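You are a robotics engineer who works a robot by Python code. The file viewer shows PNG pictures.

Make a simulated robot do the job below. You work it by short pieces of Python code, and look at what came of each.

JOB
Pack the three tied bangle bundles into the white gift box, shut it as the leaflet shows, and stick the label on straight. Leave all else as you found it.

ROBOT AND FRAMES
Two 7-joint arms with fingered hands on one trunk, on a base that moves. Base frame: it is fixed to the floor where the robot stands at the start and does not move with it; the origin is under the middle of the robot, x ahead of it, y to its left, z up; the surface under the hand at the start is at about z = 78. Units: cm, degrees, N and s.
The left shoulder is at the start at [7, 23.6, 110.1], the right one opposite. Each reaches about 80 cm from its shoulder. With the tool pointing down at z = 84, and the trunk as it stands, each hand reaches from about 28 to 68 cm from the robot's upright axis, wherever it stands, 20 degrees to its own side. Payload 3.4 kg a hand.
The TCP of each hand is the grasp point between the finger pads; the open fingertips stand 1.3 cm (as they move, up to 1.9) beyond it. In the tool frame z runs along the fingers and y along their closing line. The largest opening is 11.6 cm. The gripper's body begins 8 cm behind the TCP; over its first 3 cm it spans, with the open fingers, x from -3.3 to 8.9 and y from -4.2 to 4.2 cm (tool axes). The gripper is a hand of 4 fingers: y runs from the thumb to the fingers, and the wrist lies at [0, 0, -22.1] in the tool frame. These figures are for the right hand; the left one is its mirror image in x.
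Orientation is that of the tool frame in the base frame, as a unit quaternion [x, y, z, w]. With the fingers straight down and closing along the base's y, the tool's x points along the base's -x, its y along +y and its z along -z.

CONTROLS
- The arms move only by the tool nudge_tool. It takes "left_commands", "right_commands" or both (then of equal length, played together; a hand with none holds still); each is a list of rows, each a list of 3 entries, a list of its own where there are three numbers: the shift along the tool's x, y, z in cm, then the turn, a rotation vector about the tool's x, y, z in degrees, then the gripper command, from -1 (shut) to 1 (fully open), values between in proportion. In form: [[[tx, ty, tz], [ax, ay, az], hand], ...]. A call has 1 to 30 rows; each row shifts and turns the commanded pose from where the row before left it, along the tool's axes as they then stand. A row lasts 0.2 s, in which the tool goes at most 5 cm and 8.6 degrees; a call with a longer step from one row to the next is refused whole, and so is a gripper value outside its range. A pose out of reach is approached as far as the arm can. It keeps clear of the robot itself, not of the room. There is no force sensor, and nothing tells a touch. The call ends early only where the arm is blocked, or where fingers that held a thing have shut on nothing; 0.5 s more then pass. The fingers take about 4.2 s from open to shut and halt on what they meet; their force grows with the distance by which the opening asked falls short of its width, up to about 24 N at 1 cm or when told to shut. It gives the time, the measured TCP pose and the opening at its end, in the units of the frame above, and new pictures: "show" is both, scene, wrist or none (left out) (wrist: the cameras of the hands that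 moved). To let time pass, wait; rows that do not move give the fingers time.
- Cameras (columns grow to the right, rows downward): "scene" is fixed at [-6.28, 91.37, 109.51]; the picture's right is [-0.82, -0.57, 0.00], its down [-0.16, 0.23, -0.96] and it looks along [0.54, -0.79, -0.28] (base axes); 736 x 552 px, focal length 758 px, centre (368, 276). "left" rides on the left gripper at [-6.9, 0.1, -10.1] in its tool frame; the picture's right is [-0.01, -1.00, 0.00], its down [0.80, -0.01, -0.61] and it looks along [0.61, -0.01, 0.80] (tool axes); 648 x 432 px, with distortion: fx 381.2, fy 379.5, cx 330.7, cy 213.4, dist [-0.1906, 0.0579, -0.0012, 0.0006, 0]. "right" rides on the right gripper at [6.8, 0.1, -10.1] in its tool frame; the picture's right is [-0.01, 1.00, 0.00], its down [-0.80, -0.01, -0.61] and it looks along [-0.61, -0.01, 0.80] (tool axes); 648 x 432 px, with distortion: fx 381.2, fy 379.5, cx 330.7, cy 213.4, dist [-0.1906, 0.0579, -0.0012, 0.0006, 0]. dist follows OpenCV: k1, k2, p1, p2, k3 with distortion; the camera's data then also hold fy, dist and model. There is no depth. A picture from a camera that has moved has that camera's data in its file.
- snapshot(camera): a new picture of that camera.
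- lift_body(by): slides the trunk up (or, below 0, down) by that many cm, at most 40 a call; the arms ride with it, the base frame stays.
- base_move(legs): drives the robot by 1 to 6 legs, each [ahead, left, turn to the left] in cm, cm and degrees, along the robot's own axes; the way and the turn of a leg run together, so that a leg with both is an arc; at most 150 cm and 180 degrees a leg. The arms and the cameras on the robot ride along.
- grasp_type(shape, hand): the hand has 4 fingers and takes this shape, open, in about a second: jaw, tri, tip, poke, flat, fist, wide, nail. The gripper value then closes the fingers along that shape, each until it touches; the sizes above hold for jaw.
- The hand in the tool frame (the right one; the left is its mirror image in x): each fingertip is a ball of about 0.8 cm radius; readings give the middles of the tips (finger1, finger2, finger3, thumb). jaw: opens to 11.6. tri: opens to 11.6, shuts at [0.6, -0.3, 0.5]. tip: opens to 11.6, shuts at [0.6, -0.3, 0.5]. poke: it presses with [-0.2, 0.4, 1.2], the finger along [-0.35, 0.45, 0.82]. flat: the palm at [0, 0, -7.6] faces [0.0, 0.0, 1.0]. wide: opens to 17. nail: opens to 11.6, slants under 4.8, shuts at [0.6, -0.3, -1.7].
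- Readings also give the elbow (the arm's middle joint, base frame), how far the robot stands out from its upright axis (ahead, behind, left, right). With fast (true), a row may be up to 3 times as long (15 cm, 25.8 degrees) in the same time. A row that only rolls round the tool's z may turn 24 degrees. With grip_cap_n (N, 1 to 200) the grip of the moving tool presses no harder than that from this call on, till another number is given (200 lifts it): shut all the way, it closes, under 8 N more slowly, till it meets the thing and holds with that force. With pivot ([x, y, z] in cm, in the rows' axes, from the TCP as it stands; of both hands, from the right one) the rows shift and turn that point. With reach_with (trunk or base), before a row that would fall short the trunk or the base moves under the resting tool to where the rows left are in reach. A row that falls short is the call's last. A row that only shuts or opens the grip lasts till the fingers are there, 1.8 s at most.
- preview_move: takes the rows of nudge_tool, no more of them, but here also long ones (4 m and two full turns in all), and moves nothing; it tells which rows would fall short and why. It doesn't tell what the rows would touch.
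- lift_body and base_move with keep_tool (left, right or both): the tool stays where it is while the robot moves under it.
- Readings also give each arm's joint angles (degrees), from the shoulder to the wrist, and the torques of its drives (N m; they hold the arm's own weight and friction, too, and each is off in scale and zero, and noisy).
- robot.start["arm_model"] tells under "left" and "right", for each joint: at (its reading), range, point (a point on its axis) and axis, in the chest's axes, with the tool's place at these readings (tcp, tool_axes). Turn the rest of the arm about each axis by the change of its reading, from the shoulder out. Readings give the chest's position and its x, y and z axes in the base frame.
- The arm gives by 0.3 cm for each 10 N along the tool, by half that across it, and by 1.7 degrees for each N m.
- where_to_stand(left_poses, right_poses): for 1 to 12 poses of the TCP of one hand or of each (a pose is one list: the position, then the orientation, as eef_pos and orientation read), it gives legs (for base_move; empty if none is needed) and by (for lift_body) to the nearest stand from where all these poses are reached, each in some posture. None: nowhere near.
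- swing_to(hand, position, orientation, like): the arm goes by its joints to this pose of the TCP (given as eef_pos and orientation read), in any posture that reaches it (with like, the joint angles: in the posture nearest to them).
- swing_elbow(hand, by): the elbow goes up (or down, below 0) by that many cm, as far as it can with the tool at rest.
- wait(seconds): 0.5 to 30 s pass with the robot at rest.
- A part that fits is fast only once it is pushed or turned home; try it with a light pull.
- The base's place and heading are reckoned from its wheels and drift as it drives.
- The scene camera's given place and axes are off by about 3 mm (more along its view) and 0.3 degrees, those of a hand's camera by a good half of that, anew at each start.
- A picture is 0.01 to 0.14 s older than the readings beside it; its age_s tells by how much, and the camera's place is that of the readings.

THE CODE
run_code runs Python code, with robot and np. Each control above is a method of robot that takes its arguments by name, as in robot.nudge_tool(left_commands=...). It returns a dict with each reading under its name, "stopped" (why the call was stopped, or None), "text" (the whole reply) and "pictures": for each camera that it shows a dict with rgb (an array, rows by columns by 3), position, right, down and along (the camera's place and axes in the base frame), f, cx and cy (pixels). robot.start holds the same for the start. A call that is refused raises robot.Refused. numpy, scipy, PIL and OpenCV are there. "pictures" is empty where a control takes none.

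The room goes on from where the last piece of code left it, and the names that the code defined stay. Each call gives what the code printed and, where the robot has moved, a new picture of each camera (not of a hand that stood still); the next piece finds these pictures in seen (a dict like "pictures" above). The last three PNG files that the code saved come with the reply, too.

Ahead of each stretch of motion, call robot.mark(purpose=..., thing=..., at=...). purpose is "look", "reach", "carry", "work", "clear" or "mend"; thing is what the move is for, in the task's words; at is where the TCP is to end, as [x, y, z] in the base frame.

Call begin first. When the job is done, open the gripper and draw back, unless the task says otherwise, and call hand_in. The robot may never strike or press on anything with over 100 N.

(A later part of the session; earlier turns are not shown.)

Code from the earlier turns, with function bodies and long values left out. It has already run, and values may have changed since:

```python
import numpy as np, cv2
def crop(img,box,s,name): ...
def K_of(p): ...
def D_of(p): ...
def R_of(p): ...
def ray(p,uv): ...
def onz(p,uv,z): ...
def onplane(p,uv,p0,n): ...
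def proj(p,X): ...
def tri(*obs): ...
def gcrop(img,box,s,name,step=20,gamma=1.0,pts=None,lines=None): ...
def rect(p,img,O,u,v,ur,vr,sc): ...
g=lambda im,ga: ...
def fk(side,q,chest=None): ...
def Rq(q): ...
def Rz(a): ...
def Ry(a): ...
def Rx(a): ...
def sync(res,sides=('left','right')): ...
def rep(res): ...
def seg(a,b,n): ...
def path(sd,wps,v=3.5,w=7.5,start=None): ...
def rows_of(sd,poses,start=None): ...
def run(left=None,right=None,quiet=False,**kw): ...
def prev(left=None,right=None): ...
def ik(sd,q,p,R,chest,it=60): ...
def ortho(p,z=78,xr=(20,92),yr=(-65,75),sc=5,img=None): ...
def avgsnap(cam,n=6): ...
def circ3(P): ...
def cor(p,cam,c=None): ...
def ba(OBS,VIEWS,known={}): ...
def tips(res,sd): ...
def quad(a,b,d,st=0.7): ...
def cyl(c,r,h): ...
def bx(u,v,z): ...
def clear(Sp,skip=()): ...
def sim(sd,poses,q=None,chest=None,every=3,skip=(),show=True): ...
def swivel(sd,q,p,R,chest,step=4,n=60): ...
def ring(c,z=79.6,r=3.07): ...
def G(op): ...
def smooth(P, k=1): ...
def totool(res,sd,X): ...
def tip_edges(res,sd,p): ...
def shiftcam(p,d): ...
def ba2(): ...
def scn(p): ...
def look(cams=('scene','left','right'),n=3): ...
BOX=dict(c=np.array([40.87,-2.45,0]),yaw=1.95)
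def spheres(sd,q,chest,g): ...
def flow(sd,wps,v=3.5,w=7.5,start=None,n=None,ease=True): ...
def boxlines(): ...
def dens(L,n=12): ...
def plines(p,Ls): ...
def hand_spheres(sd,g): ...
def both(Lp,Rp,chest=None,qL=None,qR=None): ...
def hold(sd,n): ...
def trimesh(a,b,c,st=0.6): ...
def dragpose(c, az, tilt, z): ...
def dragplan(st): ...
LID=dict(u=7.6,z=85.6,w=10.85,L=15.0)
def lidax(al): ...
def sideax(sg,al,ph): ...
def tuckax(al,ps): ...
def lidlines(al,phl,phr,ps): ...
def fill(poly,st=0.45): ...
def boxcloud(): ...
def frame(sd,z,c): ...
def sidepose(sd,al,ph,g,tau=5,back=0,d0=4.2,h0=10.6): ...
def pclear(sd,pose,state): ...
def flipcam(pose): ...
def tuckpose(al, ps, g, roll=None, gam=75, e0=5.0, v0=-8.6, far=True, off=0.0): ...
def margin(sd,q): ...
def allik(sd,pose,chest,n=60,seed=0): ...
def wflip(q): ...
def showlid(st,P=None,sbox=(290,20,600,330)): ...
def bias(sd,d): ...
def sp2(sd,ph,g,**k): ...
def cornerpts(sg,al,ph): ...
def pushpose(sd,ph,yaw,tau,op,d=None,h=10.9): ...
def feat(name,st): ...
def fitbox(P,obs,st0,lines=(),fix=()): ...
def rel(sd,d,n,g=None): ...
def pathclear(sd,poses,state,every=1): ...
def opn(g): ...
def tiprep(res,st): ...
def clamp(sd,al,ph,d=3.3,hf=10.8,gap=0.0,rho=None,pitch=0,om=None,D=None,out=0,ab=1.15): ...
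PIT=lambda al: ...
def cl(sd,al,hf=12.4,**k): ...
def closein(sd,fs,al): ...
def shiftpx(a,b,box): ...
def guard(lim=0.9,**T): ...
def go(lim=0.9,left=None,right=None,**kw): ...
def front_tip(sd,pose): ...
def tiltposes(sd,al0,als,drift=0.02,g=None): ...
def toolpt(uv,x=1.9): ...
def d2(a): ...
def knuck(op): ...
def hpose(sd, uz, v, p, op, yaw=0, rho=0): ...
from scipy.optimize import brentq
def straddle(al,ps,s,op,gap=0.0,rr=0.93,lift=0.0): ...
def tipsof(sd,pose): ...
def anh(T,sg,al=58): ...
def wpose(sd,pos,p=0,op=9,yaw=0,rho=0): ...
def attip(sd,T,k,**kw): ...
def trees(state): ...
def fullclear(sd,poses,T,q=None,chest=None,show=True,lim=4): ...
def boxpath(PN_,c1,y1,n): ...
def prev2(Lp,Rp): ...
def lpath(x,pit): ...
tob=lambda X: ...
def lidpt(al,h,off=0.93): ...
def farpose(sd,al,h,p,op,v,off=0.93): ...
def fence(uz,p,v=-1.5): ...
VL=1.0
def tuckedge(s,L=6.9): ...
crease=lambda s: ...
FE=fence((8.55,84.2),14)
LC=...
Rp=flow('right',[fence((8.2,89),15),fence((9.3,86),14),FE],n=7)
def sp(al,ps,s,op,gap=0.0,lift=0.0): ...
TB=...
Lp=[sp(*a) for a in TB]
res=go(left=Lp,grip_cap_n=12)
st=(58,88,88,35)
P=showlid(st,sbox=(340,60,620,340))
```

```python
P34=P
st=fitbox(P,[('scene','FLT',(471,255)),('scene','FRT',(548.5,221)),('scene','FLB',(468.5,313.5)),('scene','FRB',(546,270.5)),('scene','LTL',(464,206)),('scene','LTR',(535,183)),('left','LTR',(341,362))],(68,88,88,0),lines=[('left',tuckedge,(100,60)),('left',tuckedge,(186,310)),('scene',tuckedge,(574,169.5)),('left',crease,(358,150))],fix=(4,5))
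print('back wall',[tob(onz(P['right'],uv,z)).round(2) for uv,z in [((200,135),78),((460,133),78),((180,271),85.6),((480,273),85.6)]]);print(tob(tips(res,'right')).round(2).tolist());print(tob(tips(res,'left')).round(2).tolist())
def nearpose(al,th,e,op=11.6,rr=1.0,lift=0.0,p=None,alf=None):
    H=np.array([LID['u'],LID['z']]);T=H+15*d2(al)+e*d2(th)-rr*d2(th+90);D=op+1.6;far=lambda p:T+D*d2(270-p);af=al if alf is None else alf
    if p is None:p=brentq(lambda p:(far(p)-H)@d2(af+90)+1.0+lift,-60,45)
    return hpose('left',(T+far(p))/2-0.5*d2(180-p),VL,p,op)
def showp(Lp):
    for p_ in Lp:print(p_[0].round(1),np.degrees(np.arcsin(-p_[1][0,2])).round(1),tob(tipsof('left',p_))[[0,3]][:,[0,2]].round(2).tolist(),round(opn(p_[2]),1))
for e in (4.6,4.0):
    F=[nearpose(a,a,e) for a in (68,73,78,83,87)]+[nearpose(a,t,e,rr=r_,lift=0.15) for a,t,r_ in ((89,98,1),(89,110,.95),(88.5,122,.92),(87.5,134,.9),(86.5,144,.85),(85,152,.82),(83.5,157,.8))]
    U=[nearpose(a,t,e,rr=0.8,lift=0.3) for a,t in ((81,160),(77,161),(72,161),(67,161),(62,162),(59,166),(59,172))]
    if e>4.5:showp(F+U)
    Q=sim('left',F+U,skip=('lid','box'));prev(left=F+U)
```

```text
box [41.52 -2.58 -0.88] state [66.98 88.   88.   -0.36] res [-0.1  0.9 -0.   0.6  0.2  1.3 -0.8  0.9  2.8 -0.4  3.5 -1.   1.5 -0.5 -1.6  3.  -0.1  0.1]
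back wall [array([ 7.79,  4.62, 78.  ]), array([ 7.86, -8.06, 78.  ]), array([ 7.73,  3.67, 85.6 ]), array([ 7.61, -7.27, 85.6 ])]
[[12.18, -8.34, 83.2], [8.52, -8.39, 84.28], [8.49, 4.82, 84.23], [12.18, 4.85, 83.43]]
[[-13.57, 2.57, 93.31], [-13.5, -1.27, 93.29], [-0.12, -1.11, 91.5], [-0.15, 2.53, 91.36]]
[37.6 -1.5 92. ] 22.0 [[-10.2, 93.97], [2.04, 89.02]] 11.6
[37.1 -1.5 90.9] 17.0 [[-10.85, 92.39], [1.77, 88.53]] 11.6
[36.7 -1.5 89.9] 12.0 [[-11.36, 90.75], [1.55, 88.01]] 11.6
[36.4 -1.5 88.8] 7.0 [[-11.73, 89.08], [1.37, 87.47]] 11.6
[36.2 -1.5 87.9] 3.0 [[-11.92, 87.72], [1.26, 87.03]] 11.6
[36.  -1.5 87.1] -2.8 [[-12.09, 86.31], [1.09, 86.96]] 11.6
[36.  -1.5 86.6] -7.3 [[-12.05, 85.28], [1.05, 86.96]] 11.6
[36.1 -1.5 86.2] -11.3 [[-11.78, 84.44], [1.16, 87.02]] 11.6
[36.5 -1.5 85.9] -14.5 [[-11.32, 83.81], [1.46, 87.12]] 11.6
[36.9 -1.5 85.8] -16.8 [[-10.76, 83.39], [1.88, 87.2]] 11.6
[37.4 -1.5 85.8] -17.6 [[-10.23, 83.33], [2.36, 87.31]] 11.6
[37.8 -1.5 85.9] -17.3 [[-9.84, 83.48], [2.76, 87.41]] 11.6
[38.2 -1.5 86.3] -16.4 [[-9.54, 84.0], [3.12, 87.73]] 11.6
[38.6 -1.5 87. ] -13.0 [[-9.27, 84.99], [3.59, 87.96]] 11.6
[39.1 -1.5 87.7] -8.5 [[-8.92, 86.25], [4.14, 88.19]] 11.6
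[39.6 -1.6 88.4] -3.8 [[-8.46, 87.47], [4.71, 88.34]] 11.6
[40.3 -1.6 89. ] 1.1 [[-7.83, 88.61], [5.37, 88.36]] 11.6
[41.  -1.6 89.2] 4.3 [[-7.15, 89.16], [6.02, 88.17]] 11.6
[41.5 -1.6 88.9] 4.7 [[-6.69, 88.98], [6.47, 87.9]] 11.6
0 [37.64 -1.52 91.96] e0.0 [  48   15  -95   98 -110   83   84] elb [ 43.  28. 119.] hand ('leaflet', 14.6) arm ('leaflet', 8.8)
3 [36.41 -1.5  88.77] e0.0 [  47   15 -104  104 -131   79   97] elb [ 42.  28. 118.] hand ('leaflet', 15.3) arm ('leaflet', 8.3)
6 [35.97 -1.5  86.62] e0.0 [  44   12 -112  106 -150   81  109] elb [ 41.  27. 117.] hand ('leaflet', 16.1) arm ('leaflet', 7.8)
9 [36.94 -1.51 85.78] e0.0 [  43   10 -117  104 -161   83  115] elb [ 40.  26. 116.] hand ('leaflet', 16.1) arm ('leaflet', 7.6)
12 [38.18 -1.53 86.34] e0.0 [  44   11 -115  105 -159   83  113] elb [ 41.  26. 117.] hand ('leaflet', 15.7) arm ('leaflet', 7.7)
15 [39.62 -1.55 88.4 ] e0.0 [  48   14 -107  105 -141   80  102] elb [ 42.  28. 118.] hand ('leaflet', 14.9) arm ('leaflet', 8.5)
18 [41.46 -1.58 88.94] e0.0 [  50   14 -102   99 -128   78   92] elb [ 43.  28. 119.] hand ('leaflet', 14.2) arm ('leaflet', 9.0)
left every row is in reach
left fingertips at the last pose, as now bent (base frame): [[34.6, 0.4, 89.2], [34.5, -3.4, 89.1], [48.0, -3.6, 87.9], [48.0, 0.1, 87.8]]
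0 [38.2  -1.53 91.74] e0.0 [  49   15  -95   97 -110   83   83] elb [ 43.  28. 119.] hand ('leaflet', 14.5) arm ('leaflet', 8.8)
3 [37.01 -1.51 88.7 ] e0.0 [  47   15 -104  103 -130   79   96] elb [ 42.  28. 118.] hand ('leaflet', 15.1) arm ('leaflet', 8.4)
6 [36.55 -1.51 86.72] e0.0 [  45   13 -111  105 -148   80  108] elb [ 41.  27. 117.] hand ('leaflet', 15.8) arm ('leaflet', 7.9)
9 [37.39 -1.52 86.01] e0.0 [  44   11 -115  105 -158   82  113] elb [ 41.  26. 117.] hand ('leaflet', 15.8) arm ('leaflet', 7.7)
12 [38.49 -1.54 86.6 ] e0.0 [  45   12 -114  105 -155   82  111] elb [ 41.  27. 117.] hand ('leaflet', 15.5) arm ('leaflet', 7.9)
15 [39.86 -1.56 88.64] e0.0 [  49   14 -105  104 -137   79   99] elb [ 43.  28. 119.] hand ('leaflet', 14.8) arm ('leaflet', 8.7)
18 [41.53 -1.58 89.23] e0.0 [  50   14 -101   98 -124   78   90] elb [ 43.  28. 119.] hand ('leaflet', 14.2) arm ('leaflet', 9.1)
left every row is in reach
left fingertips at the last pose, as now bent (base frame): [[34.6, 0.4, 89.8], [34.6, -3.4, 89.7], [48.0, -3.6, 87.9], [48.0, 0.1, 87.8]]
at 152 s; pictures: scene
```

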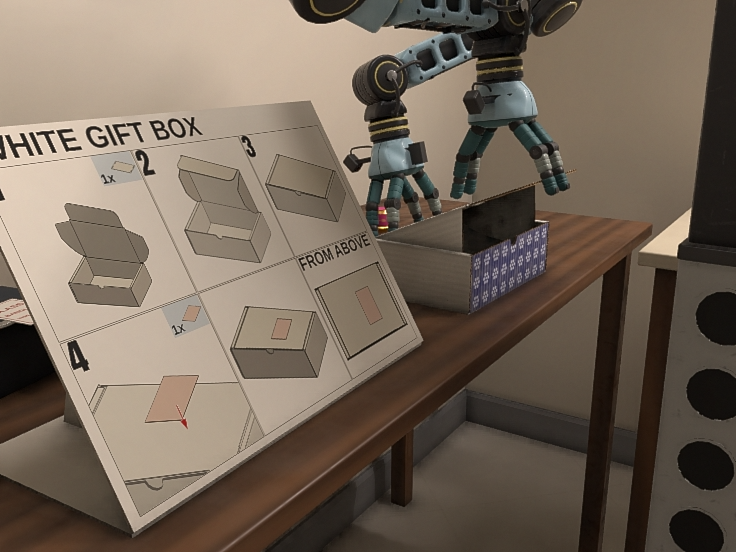

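```python
def tpose(T,al,op=11.6,lift=0.0,p=None):
    H=np.array([LID['u'],LID['z']]);T=np.array(T,float);D=op+1.6;far=lambda p:T+D*d2(270-p)
    if p is None:p=brentq(lambda p:(far(p)-H)@d2(al+90)+1.0+lift,-60,45)
    return hpose('left',(T+far(p))/2-0.5*d2(180-p),VL,p,op)
e=4.6
Hp=[tpose(T,67,lift=l) for T,l in (((-13.5,93.2),0.8),((-13.9,93.6),0.05),((-14.0,94.9),0),((-13.3,96.0),0),((-11.9,95.7),0),((-10.6,94.8),0))]
F=[nearpose(a,a,e,lift=0.1) for a in (68,73,78,83,87)]+[nearpose(a,t,e,rr=r_,lift=0.2) for a,t,r_ in ((89,98,1),(89,110,.95),(88.5,122,.92),(87.5,134,.9),(86.5,144,.88),(85,151,.86))]
Lp=Hp+F;showp(Hp);both(Lp,hold('right',1))
robot.mark(purpose='work',thing='front tuck flap of the white gift box',at=Lp[-1][0].tolist())
res=go(left=Lp)
st=(85,88,88,66);print(tob(tips(res,'left')).round(2).tolist());P=showlid(st,sbox=(360,120,580,330))
```

```text
[34.6 -1.5 92.6] 9.2 [[-13.5, 93.2], [-0.47, 91.08]] 11.6
[34.2 -1.5 92.5] 13.5 [[-13.9, 93.6], [-1.06, 90.52]] 11.6
[33.9 -1.5 93.2] 18.8 [[-14.0, 94.9], [-1.5, 90.65]] 11.6
[34.4 -1.5 93.7] 24.4 [[-13.3, 96.0], [-1.28, 90.55]] 11.6
[35.8 -1.5 93.3] 25.5 [[-11.9, 95.7], [0.01, 90.01]] 11.6
[37.2 -1.5 92.6] 24.1 [[-10.6, 94.8], [1.44, 89.4]] 11.6
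hand-hand [8.4 8.6 7.5 5.5 4.1 3.4 3.6 5.1 6.  6.1 6.2 6.4 6.4 6.3 6.  5.7 5.3]
guard left 7.6 ik 0.0
t 155.7 stopped None chest [15.88, -0.08, 137.32] base [15.78, 0.08, -0.1]
left [37.08, -1.64, 86.11] err [-0.27 -0.12  0.25] [0.13 1.4  0.08] open 11.41 q [45.4, 9.1, -118.3, 104.9, -158.6, 83.2, 116.8] elbow [41.29, 25.6, 117.12]
right [51.8, -4.47, 84.21] err [-0.07 -0.01 -0.02] [ 0.23 -0.22 -0.19] open 11.56 q [45.0, 15.4, -86.3, 71.4, -117.1, 75.8, -31.0] elbow [41.94, -27.91, 117.92]
[[-11.03, 2.82, 83.89], [-10.98, -1.02, 83.9], [2.01, -0.91, 87.56], [2.06, 2.62, 87.56]]
at 156 s; pictures: scene, left, a.png, b.png, c.png
```

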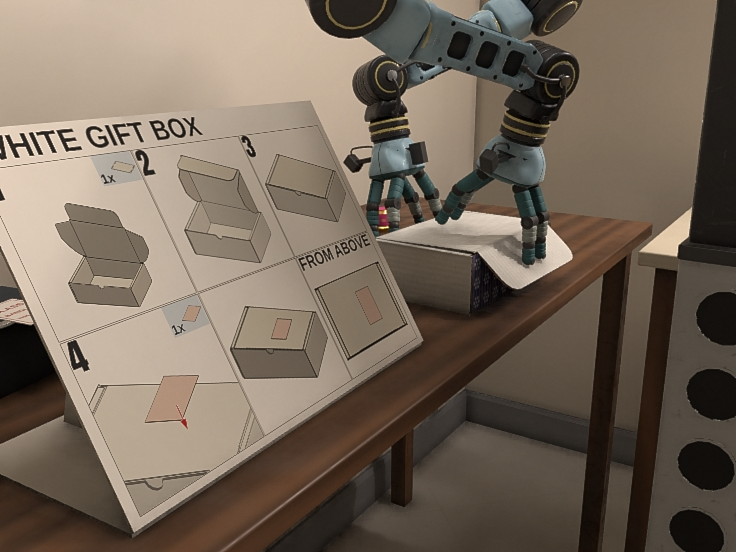

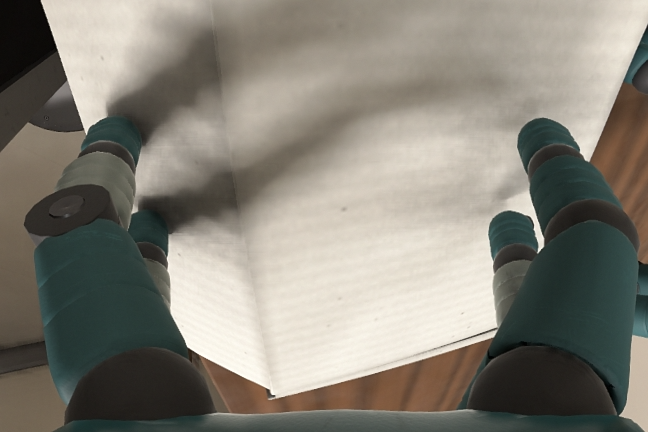

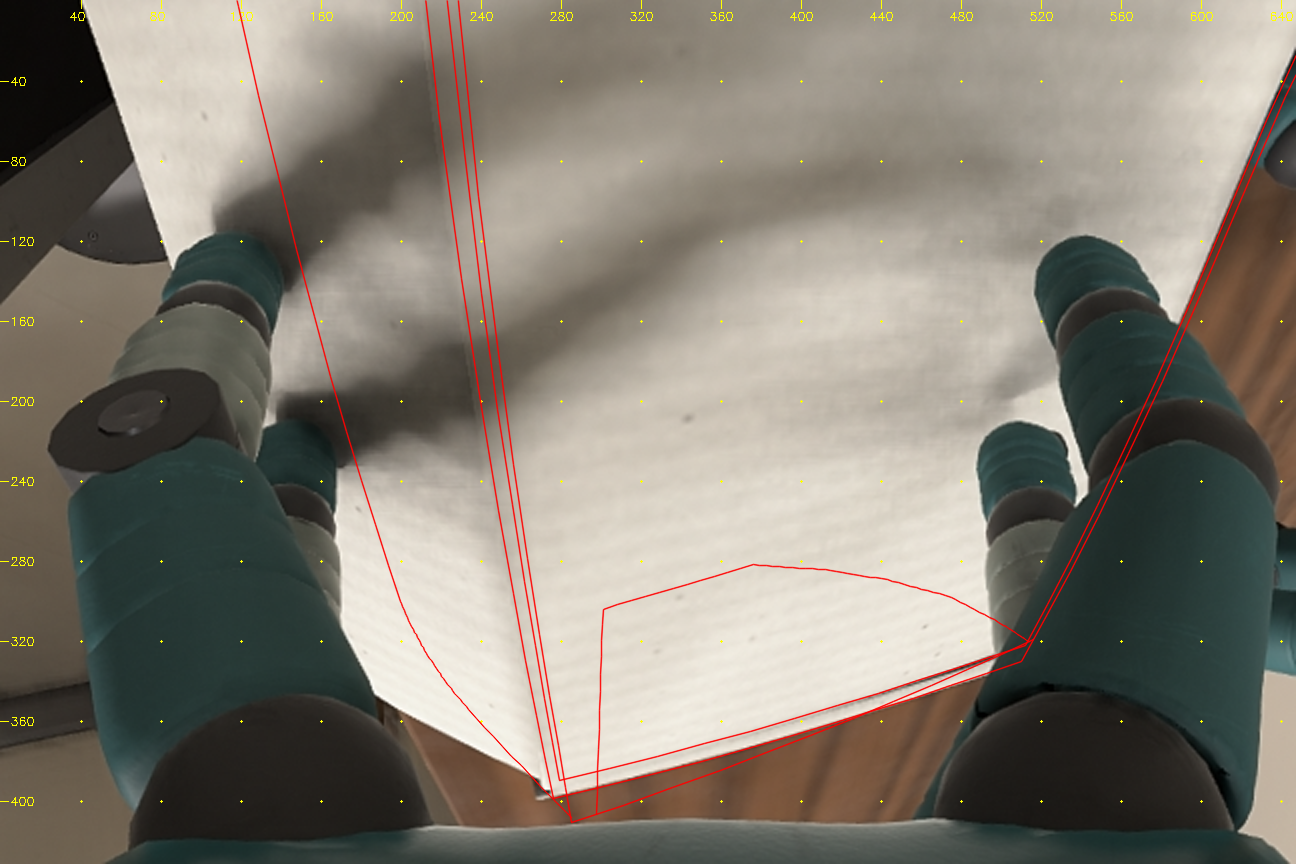

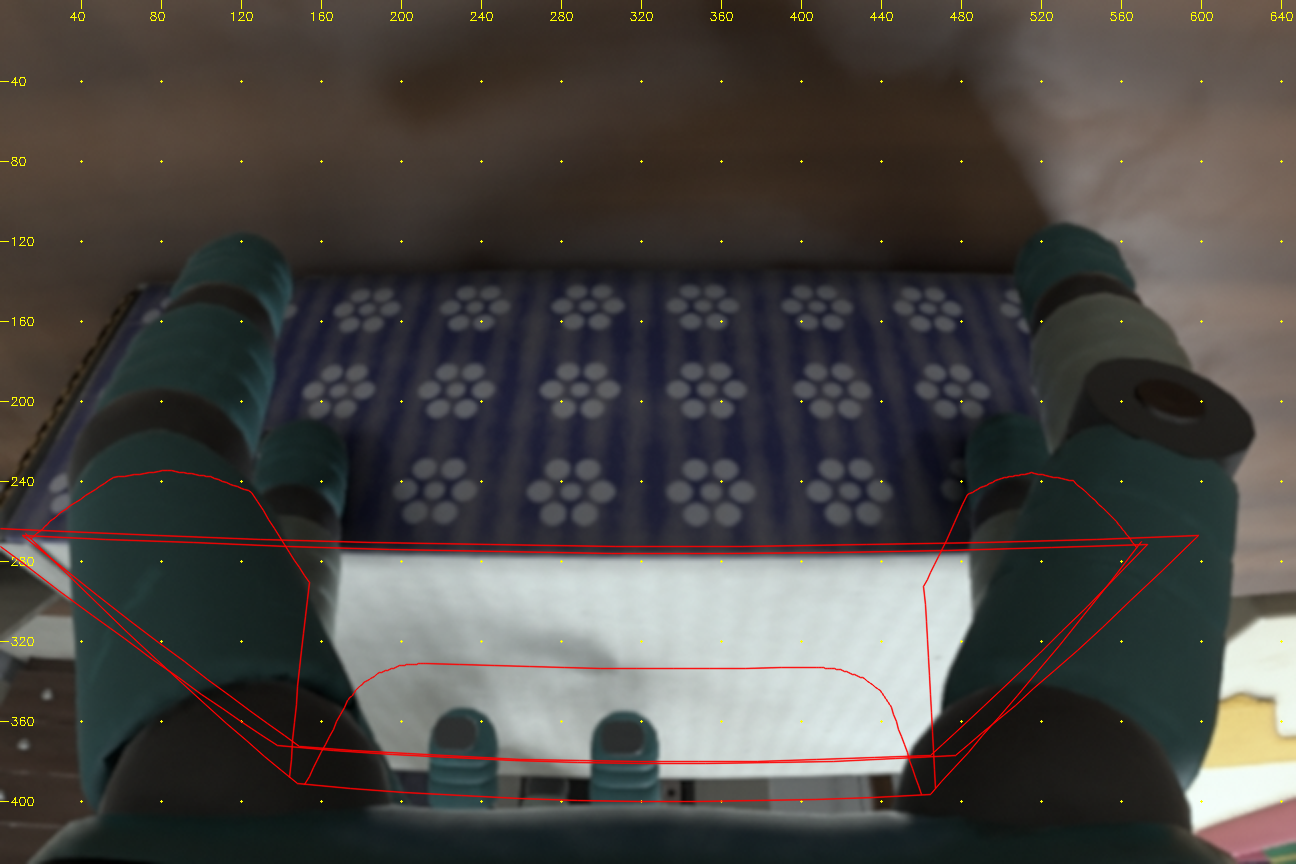

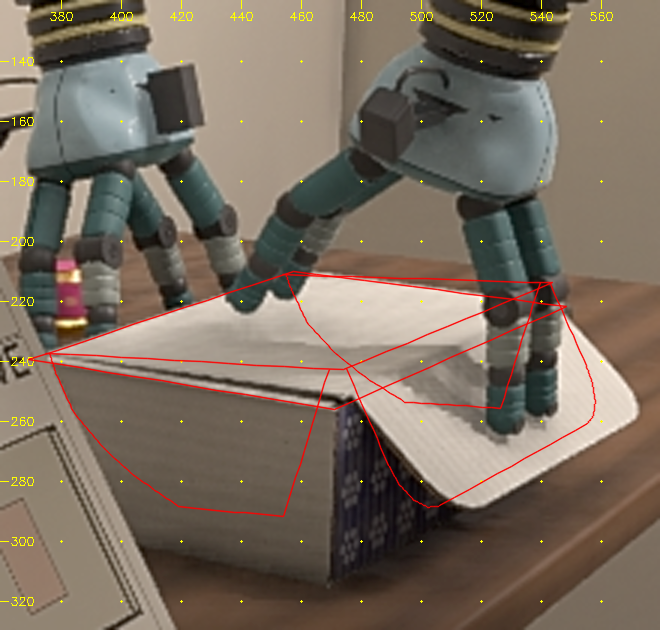

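```python
P35=P
st=fitbox(P,[('scene','FLT',(471,255)),('scene','FLB',(468.7,313.5)),('scene','LTL',(475,252)),('left','FRT',(268,399)),('right','BLB',(68,143))],(89,88,88,44),lines=[('left',tuckedge,(60,50)),('left',tuckedge,(80,112)),('scene',tuckedge,(545,275)),('left',crease,(226,110))],fix=(1,2,4,5))
C,e_,m_,v_=tuckax(st[0],st[3]);print([(((t-C)@e_).round(2),((t-C)@m_).round(2)) for t in tips(res,'left')[:2]])
print('back wall',[tob(onz(P['right'],uv,z)).round(2) for uv,z in [((200,138),78),((460,136),78),((180,276),85.6),((480,277),85.6)]]);print(tob(tips(res,'right')).round(2).tolist())
print(res['left_joint torques'],res['right_joint torques'],res['left_fingertips'])
gcrop(P['scene']['rgb'],(440,200,580,320),8,'a.png',gamma=0.7)
gcrop(P['left']['rgb'],(200,340,340,420),8,'b.png',gamma=1.2)
```

```text
box [41.25 -2.58 -0.88] state [89.18 88.   88.   42.01] res [ 1.9  1.2  1.9  1.7  0.7 -0.2  3.6  1.2 -1.2 -0.6  0.3 -0.3  0.2  0.4]
[(np.float64(3.86), np.float64(-0.7)), (np.float64(3.82), np.float64(-0.67))]
back wall [array([ 7.64,  4.58, 78.  ]), array([ 7.73, -8.19, 78.  ]), array([ 7.42,  3.7 , 85.6 ]), array([ 7.39, -7.44, 85.6 ])]
[[12.32, -8.31, 83.19], [8.66, -8.33, 84.15], [8.63, 4.96, 84.27], [12.33, 4.87, 83.33]]
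[9.6, -0.75, 2.73, -0.14, -1.6, 0.54, 0.19] [10.82, -1.52, 3.32, 2.24, 0.31, 0.26, -0.11] [[-1.95, 6.94, 0.31], [1.89, 6.89, 0.31], [1.79, -6.61, 0.39], [-1.74, -6.66, 0.42]]
at 156 s; pictures: a.png, b.png
```

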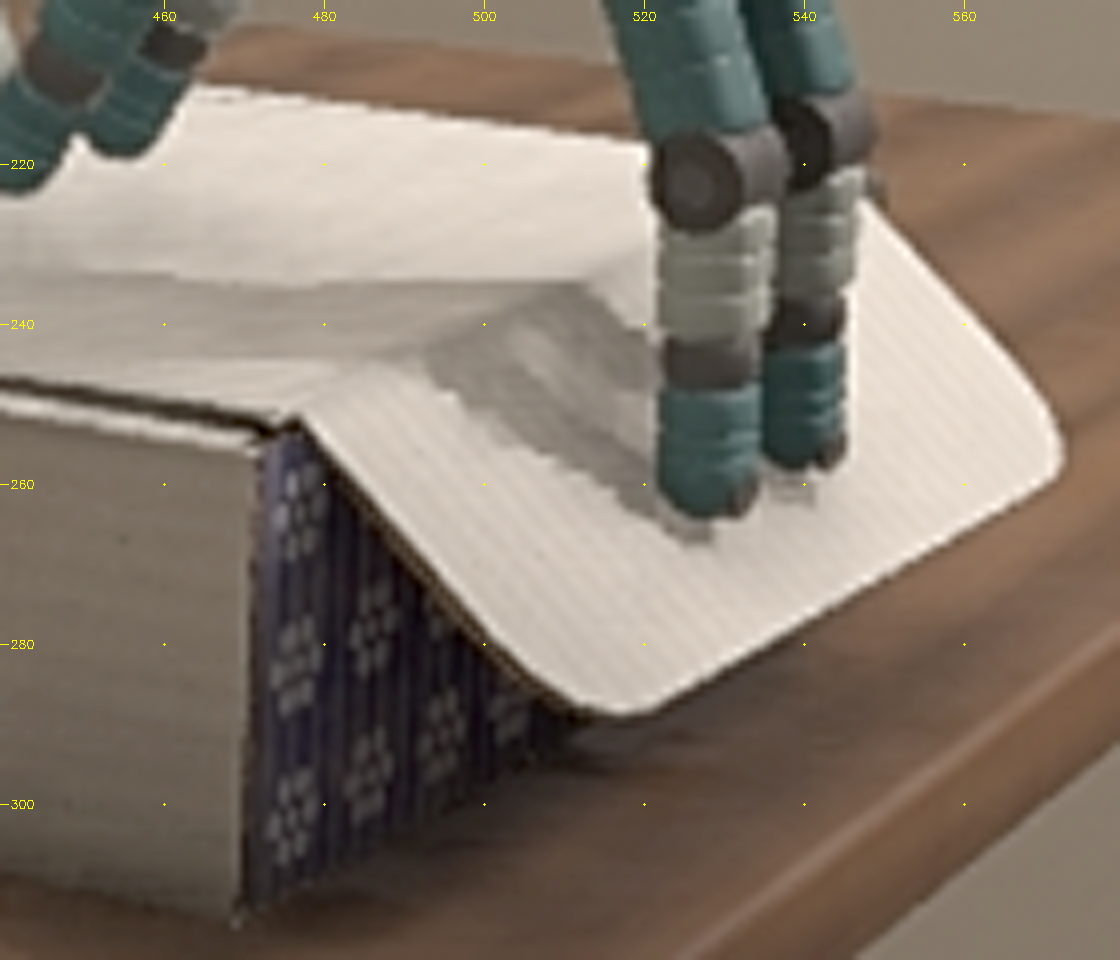

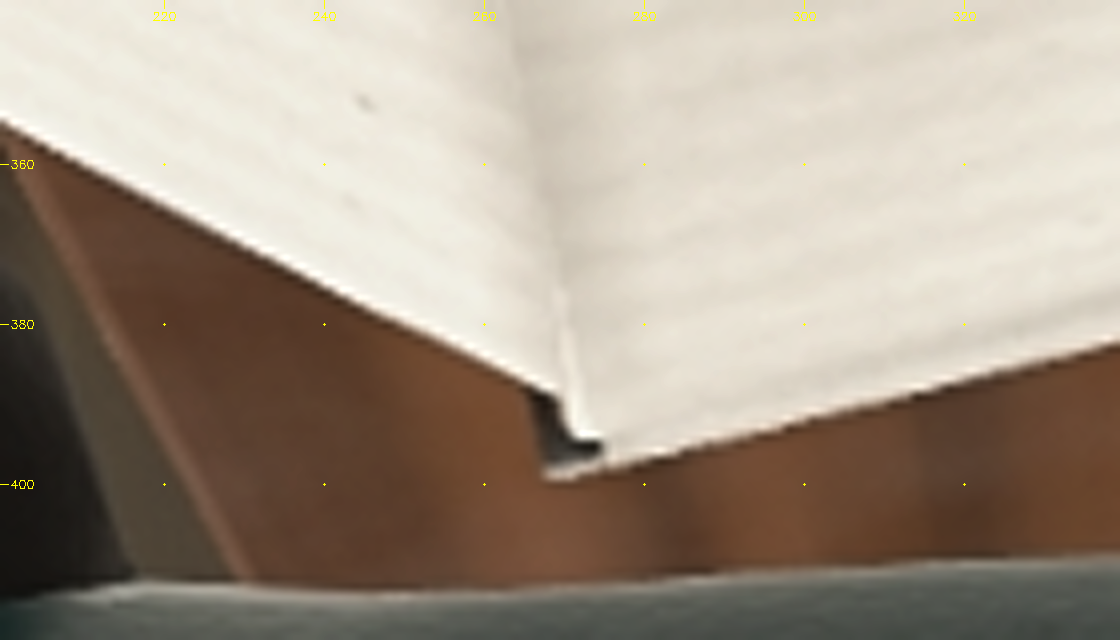

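```python
DATA=[('left',[88.1,39.3,-64.3,79.7,-96.3,113.7,-51.3],[15.65,0.28,5.46,0.54,-0.2,-0.09,0.19]),('right',[69.7,53.7,-50.5,128.0,-85.4,115.2,161.2],[9.93,1.2,4.09,-0.27,0.02,0.06,-0.07]),
('left',[40.8,5.7,-79.8,71.9,-134.7,81.9,62.9],[9.87,-2.84,2.7,2.65,0.04,-0.17,0.13]),('right',[26.8,37.7,-78.6,125.7,-123.2,96.0,83.8],[5.29,0.22,2.48,2.99,0.3,-0.02,-0.1])]
def greg(sd,q):
    t,R,pts,axs=fk(sd,q,[0,0,0]);X=[((pts[1]+pts[3])/2,3),((pts[3]+pts[5])/2,4),(pts[5],4),(t+R@[0,0,-11],7)]
    return np.array([[(np.cross(axs[j],(x-pts[j])/100)@[0,0,9.81]) if j<k else 0 for x,k in X] for j in range(7)])
A_=np.vstack([greg(s_,q) for s_,q,_ in DATA]);b_=np.concatenate([t for *_,t in DATA]);MS=np.linalg.lstsq(A_,b_,rcond=None)[0];print(MS,(A_@MS-b_).round(1))
def force(res,sd,ks):
    q=res[sd+'_joint angles'];t,R,pts,axs=fk(sd,q,[0,0,0]);X=t+R@np.mean([res[sd+'_fingertips'][k] for k in ks],0)
    J=np.cross(axs,(X-pts)/100);d=np.array(res[sd+'_joint torques'])-greg(sd,q)@MS;w=np.array([1,1,1.5,1.5,4,4,4.])
    F=np.linalg.lstsq(J*w[:,None],d*w,rcond=None)[0];return F.round(1),(J@F-d).round(1)
print(force(res,'left',(0,1)),force(res,'right',(1,2)))
```

```text
[ 3265.26 -3259.44  1629.93     1.49] [-1.4 -0.1 -0.5  0.2  0.2  0.1 -0.2 -0.1  0.6  0.2  0.1 -0.  -0.1  0.1  0.6 -0.5  0.8  0.9  0.   0.3 -0.1  0.1  1.2 -0.3  1.2  0.3  0.1  0.1]
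(array([  5.1,  -1.2, -10.4]), array([-0.5,  0.4,  0.3, -0. , -0. , -0. , -0.1])) (array([-0.2, -0.4, -0.8]), array([-0.2,  0.5,  0.1,  0.4, -0. , -0. ,  0.1]))
at 156 s; pictures: none, as the robot has not moved
```

```python
BOX.update(c=np.array([41.45,-2.6,0]),yaw=-0.88)
def Tn(al,th,e,rr=0.7): return np.array([LID['u'],LID['z']])+15*d2(al)+e*d2(th)-rr*d2(th+90)
U=[tpose(Tn(a,t,e)+d,a,p=p) for a,t,e,d,p in ((86.5,146,3.7,(0.65,-0.5),-17.5),(84,156,3.6,(0.7,-0.4),-17.5),(80,161,3.5,(0.75,-0.35),-17),(75,162,3.5,(0.8,-0.3),-16.5),(70,162,3.5,(0.8,-0.3),-16),(65,162,3.5,(0.8,-0.3),-15.5),(61.5,162,3.45,(0.8,-0.3),-15),(60,163,3.45,(0.8,-0.3),-15))]
showp(U);both(U,hold('right',1));assert prev2(U,hold('right',1))
robot.mark(purpose='work',thing='front tuck flap of the white gift box',at=U[-1][0].tolist())
res=go(left=U,right=hold('right',1),grip_cap_n=24)
print(force(res,'left',(0,1)),force(res,'right',(1,2)),res['left_fingertips'],res['right_fingertips'])
st=(60,88,88,103);print(tob(tips(res,'left')).round(2).tolist());P=showlid(st,sbox=(360,120,580,330))
```

```text
[38.2 -1.6 85.9] -17.5 [[-9.37, 83.44], [3.22, 87.41]] 11.6
[38.9 -1.6 86.3] -17.5 [[-8.72, 83.86], [3.87, 87.83]] 11.6
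[39.4 -1.6 87.3] -17.0 [[-8.22, 84.87], [4.4, 88.73]] 11.6
[39.8 -1.6 88.5] -16.5 [[-7.84, 86.17], [4.82, 89.92]] 11.6
[40.2 -1.6 89.7] -16.0 [[-7.44, 87.42], [5.25, 91.06]] 11.6
[40.7 -1.6 90.9] -15.5 [[-6.94, 88.63], [5.78, 92.15]] 11.6
[41.2 -1.6 91.7] -15.0 [[-6.51, 89.49], [6.24, 92.91]] 11.6
[41.4 -1.6 92. ] -15.0 [[-6.27, 89.81], [6.48, 93.22]] 11.6
hand-hand [4.4 3.9 3.4 3.1 2.9 2.6 2.4 2. ]
every row is in reach
guard left 8.1 ik 0.0
guard right 8.0 ik 0.0
t 158.4 stopped None chest [15.97, 0.0, 137.23] base [15.78, 0.08, -0.1]
left [41.31, -1.72, 92.02] err [-0.13 -0.12  0.02] [ 0.21  0.13 -0.07] open 11.42 q [52.4, 12.6, -110.4, 112.4, -149.3, 87.2, 110.7] elbow [43.94, 26.78, 119.6]
right [51.95, -4.47, 84.24] err [ 0.08 -0.01  0.01] [ 0.47 -0.11 -0.1 ] open 11.58 q [45.0, 15.5, -86.3, 71.7, -117.1, 75.9, -30.8] elbow [41.8, -28.21, 118.38]
(array([0.8, 0.2, 0.6]), array([-0.9, -0.7,  0.3, -0.3, -0. ,  0.1, -0.1])) (array([-1.3, -1. , -0.4]), array([-0.2,  0.1, -0. ,  0.4, -0.1,  0. ,  0.2])) [[-1.91, 6.57, 0.54], [1.83, 6.56, 0.45], [1.86, -6.64, 0.53], [-1.74, -6.66, 0.42]] [[1.93, 6.59, 0.55], [-1.85, 6.61, 0.49], [-1.88, -6.61, 0.44], [1.91, -6.6, 0.46]]
[[-6.36, 2.8, 89.82], [-6.38, -0.94, 89.89], [6.4, -0.99, 93.21], [6.39, 2.6, 93.33]]
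at 158 s; pictures: scene, left, a.png, b.png, c.png
```

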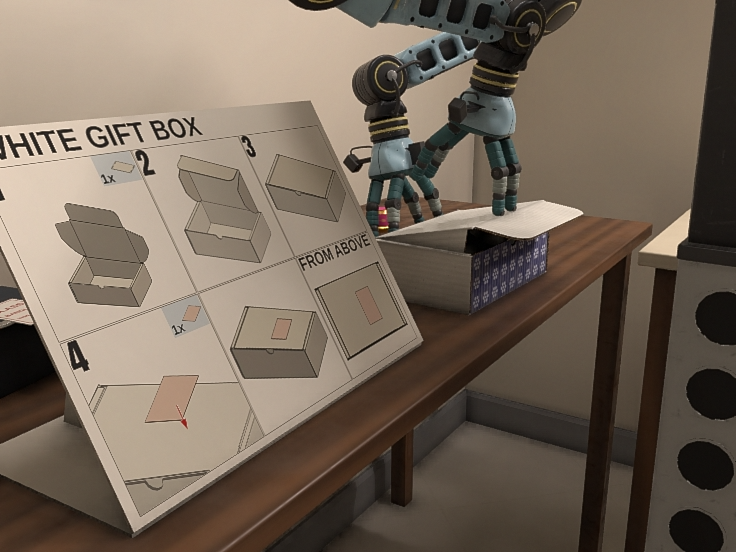

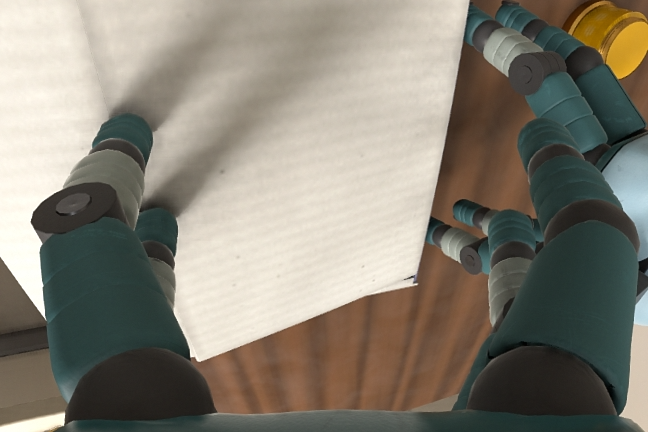

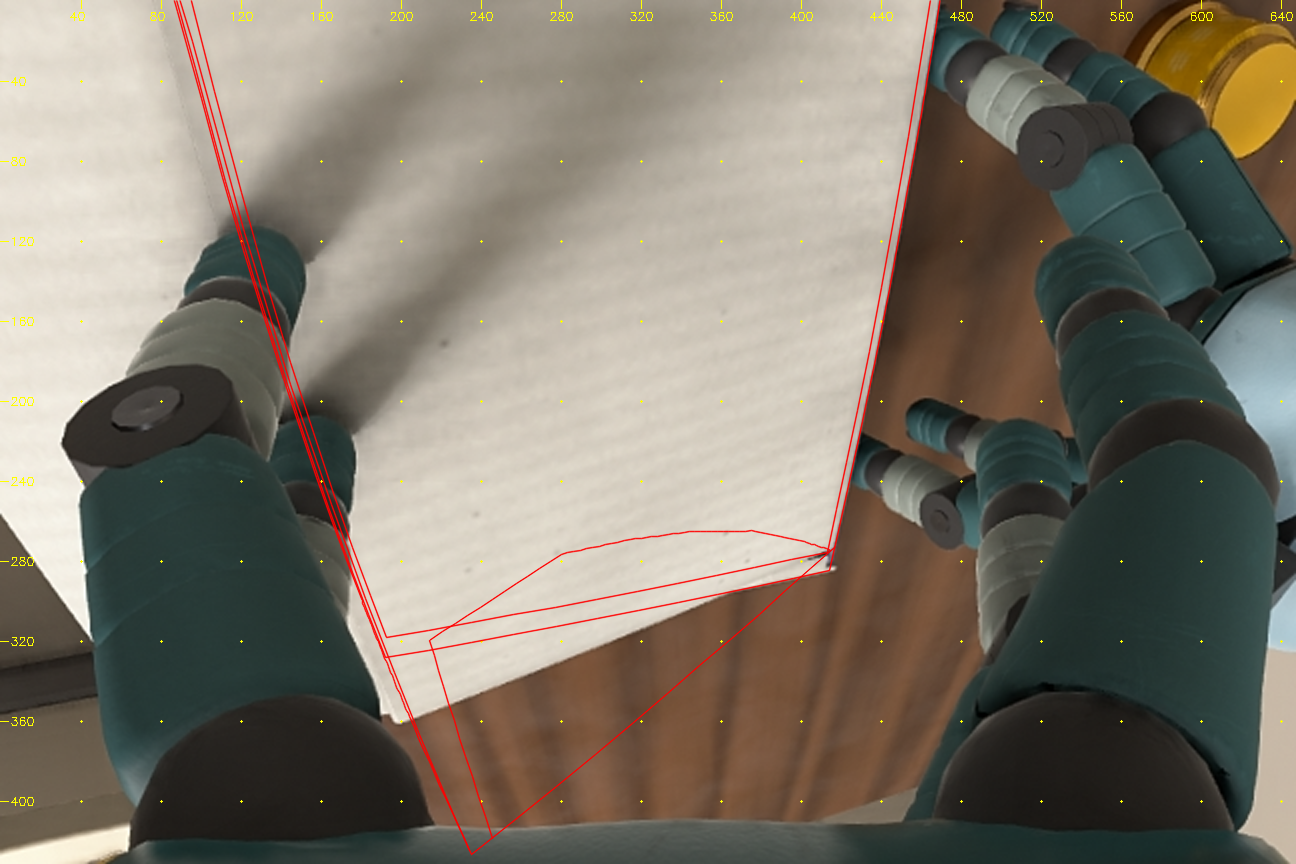

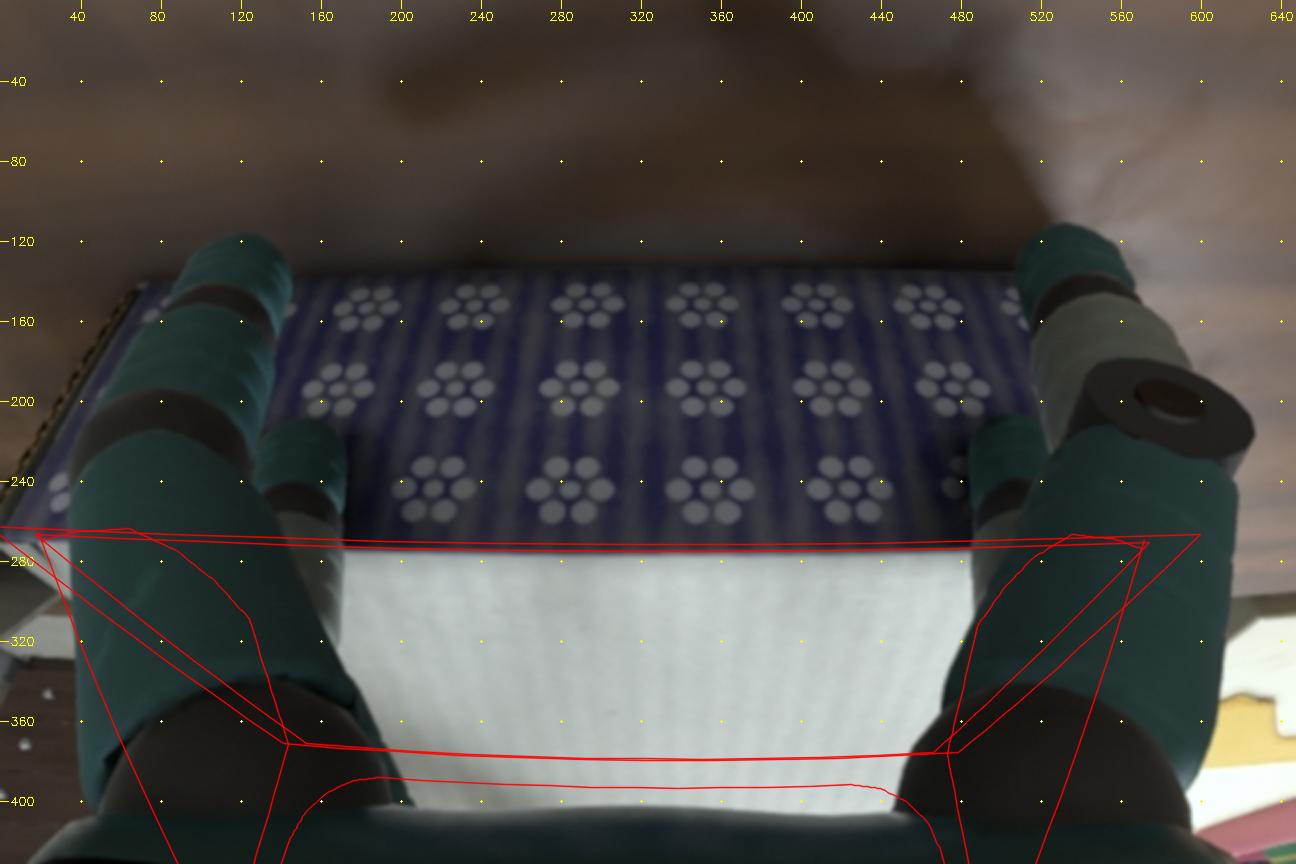

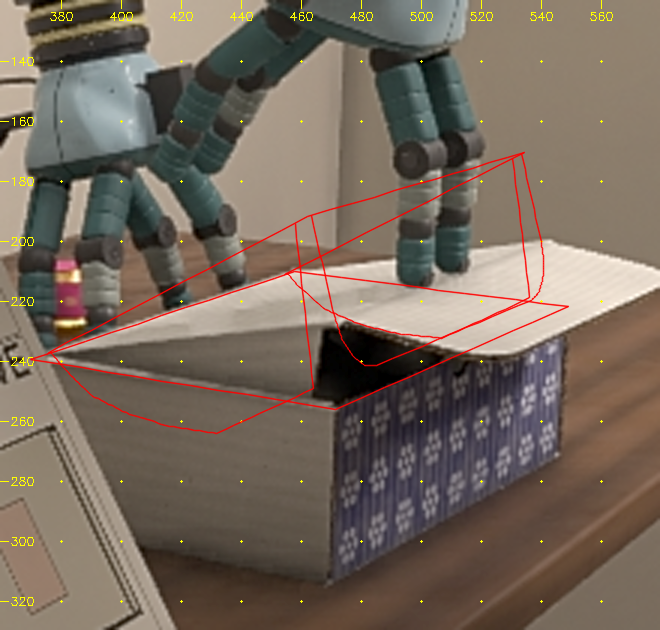

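```python
P36=P
gcrop(P['scene']['rgb'],(440,170,600,290),7,'a.png',gamma=0.8)
st=fitbox(P,[('scene','FLT',(471,255)),('scene','FLB',(468.7,313.5)),('scene','FRB',(546,270.5)),('scene','LTL',(472,227)),('scene','LTR',(543,200)),('left','BRT',(417,284)),('left','LTR',(197,360))],(78,88,88,22),lines=[('left',tuckedge,(20,284)),('scene',tuckedge,(560,225)),('left',crease,(93,60))],fix=(2,4,5))
tiprep(res,st);print('back wall',[tob(onz(P['right'],uv,z)).round(2) for uv,z in [((200,135.5),78),((460,133.5),78),((180,274),85.6),((480,275),85.6)]]);print(tob(tips(res,'right')).round(2).tolist())
TB=[(68,22,0.8,11.6,0.2),(67,30,0.8,11.6,-0.35),(65.5,39,0.8,11.6,-0.4),(63.5,49,0.8,11.6,-0.4),(61.5,59,0.8,11.6,-0.4),(59.5,69,0.8,11.6,-0.35),(58,78,0.7,11.6,-0.3),(57,85,0.6,11.6,-0.3)]
Fd=[sp(*a,lift=0.15) for a in TB]
Hp=[tpose((-6.5,90.5),0,p=-8),tpose((-7.2,91.4),0,p=0),tpose((-8.4,92.2),0,p=8),tpose((-10.4,92.6),68,lift=0.1),tpose((-12.6,92.7),68),tpose((-14.2,92.3),68),tpose((-14.7,91.2),68)]
showp(Hp+Fd);both(Hp+Fd,hold('right',1));prev2(Hp+Fd,hold('right',1))
```

```text
box [41.48 -2.55 -0.88] state [77.53 88.   88.   19.64] res [ 0.   1.   0.1  1.5 -0.6  1.   0.2  0.4 -0.1  0.5 -1.8 -0.2  1.9  0.  -0.1 -0.2  0.2]
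left [[-8.15, -1.0, 14.55], [-11.89, -1.07, 14.58], [-11.95, -7.06, 2.82], [-8.35, -7.18, 2.85]]
right [[-2.56, 1.45, -5.08], [-2.53, 1.3, -1.3], [-15.75, 1.14, -1.25], [-15.74, 1.25, -5.03]]
back wall [array([ 7.53,  4.68, 78.  ]), array([ 7.62, -8.1 , 78.  ]), array([ 7.21,  3.83, 85.6 ]), array([ 7.18, -7.38, 85.6 ])]
[[12.25, -8.34, 83.19], [8.59, -8.37, 84.15], [8.57, 4.85, 84.32], [12.24, 4.84, 83.39]]
[41.5 -1.5 91.9] -8.0 [[-6.5, 90.5], [6.57, 92.34]] 11.6
[40.9 -1.5 91.9] -0.0 [[-7.2, 91.4], [6.0, 91.4]] 11.6
[39.7 -1.5 91.8] 8.0 [[-8.4, 92.2], [4.67, 90.36]] 11.6
[37.6 -1.5 91.3] 15.7 [[-10.4, 92.6], [2.31, 89.03]] 11.6
[35.4 -1.5 91.7] 12.9 [[-12.6, 92.7], [0.26, 89.74]] 11.6
[33.9 -1.4 91.8] 8.7 [[-14.2, 92.3], [-1.15, 90.31]] 11.6
[33.4 -1.4 91.3] 3.2 [[-14.7, 91.2], [-1.52, 90.46]] 11.6
[33.7 -1.4 91.1] 1.8 [[-14.38, 90.82], [-1.19, 90.42]] 11.6
[34.4 -1.4 90.7] -1.1 [[-13.67, 90.05], [-0.47, 90.3]] 11.6
[34.8 -1.4 90.4] -3.9 [[-13.26, 89.49], [-0.09, 90.39]] 11.6
[35.3 -1.5 90.3] -6.3 [[-12.7, 89.03], [0.42, 90.49]] 11.6
[35.9 -1.5 90. ] -8.1 [[-12.01, 88.63], [1.06, 90.48]] 11.6
[36.7 -1.5 89.8] -9.1 [[-11.24, 88.29], [1.79, 90.38]] 11.6
[37.5 -1.5 89.6] -9.0 [[-10.48, 88.07], [2.56, 90.13]] 11.6
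[38.2 -1.5 89.4] -8.2 [[-9.8, 87.92], [3.27, 89.8]] 11.6
hand-hand [2.  2.2 3.3 5.1 7.4 9.  9.4 9.  8.3 7.9 7.5 6.8 6.1 5.3 4.6]
every row is in reach
at 158 s; pictures: scene, a.png
```

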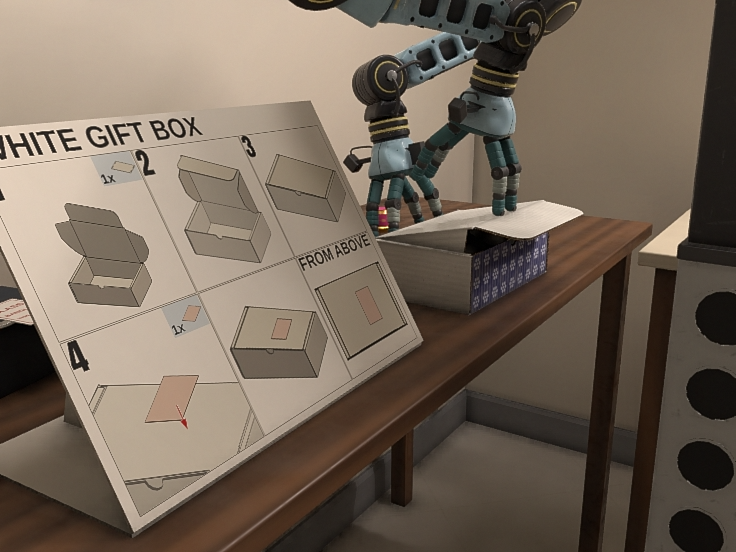

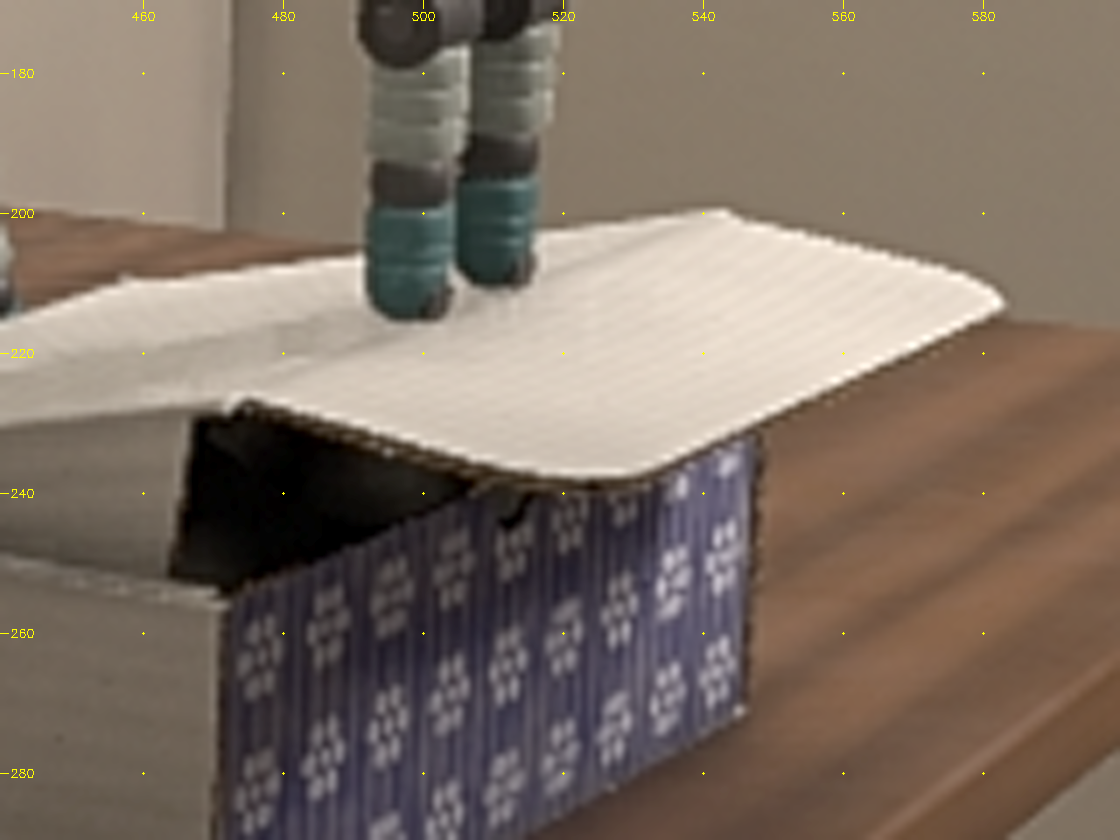

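```python
Hp=[tpose((-6.5,90.6),0,p=-8),tpose((-7.2,91.6),0,p=0),tpose((-8.4,92.5),0,p=8),tpose((-10.4,93.0),0,p=16),tpose((-12.6,93.2),68),tpose((-14.3,92.7),68),tpose((-14.7,91.3),68)]
robot.mark(purpose='reach',thing='front tuck flap of the white gift box',at=Hp[-1][0].tolist())
res=go(left=Hp)
print(force(res,'left',(2,3)))
st=(68,88,88,19);tiprep(res,st);P=showlid(st,sbox=(360,100,600,330))
```

```text
guard left 8.7 ik 0.0
t 160.4 stopped None chest [15.95, 0.0, 137.27] base [15.78, 0.08, -0.1]
left [33.33, -1.48, 91.39] err [-0.08 -0.06  0.01] [0.14 0.27 0.15] open 11.58 q [48.5, 13.9, -108.2, 113.4, -134.8, 83.3, 107.8] elbow [42.5, 27.56, 118.63]
right [51.93, -4.46, 84.24] err [ 0.06 -0.    0.01] [ 0.47  0.02 -0.1 ] open 11.58 q [45.0, 15.4, -86.3, 71.5, -117.1, 75.8, -30.9] elbow [41.8, -28.21, 118.38]
(array([ 0.4, -0.3, -0.1]), array([-0.4,  0.6,  0.8, -0.2,  0.2,  0. , -0.2]))
left [[-8.07, 3.18, 22.83], [-11.86, 3.13, 22.9], [-11.8, -0.93, 10.26], [-8.21, -0.89, 10.29]]
right [[-2.56, 0.6, -5.23], [-2.54, 1.07, -1.48], [-15.76, 0.92, -1.4], [-15.75, 0.41, -5.15]]
at 160 s; pictures: scene, left, a.png, b.png, c.png
```

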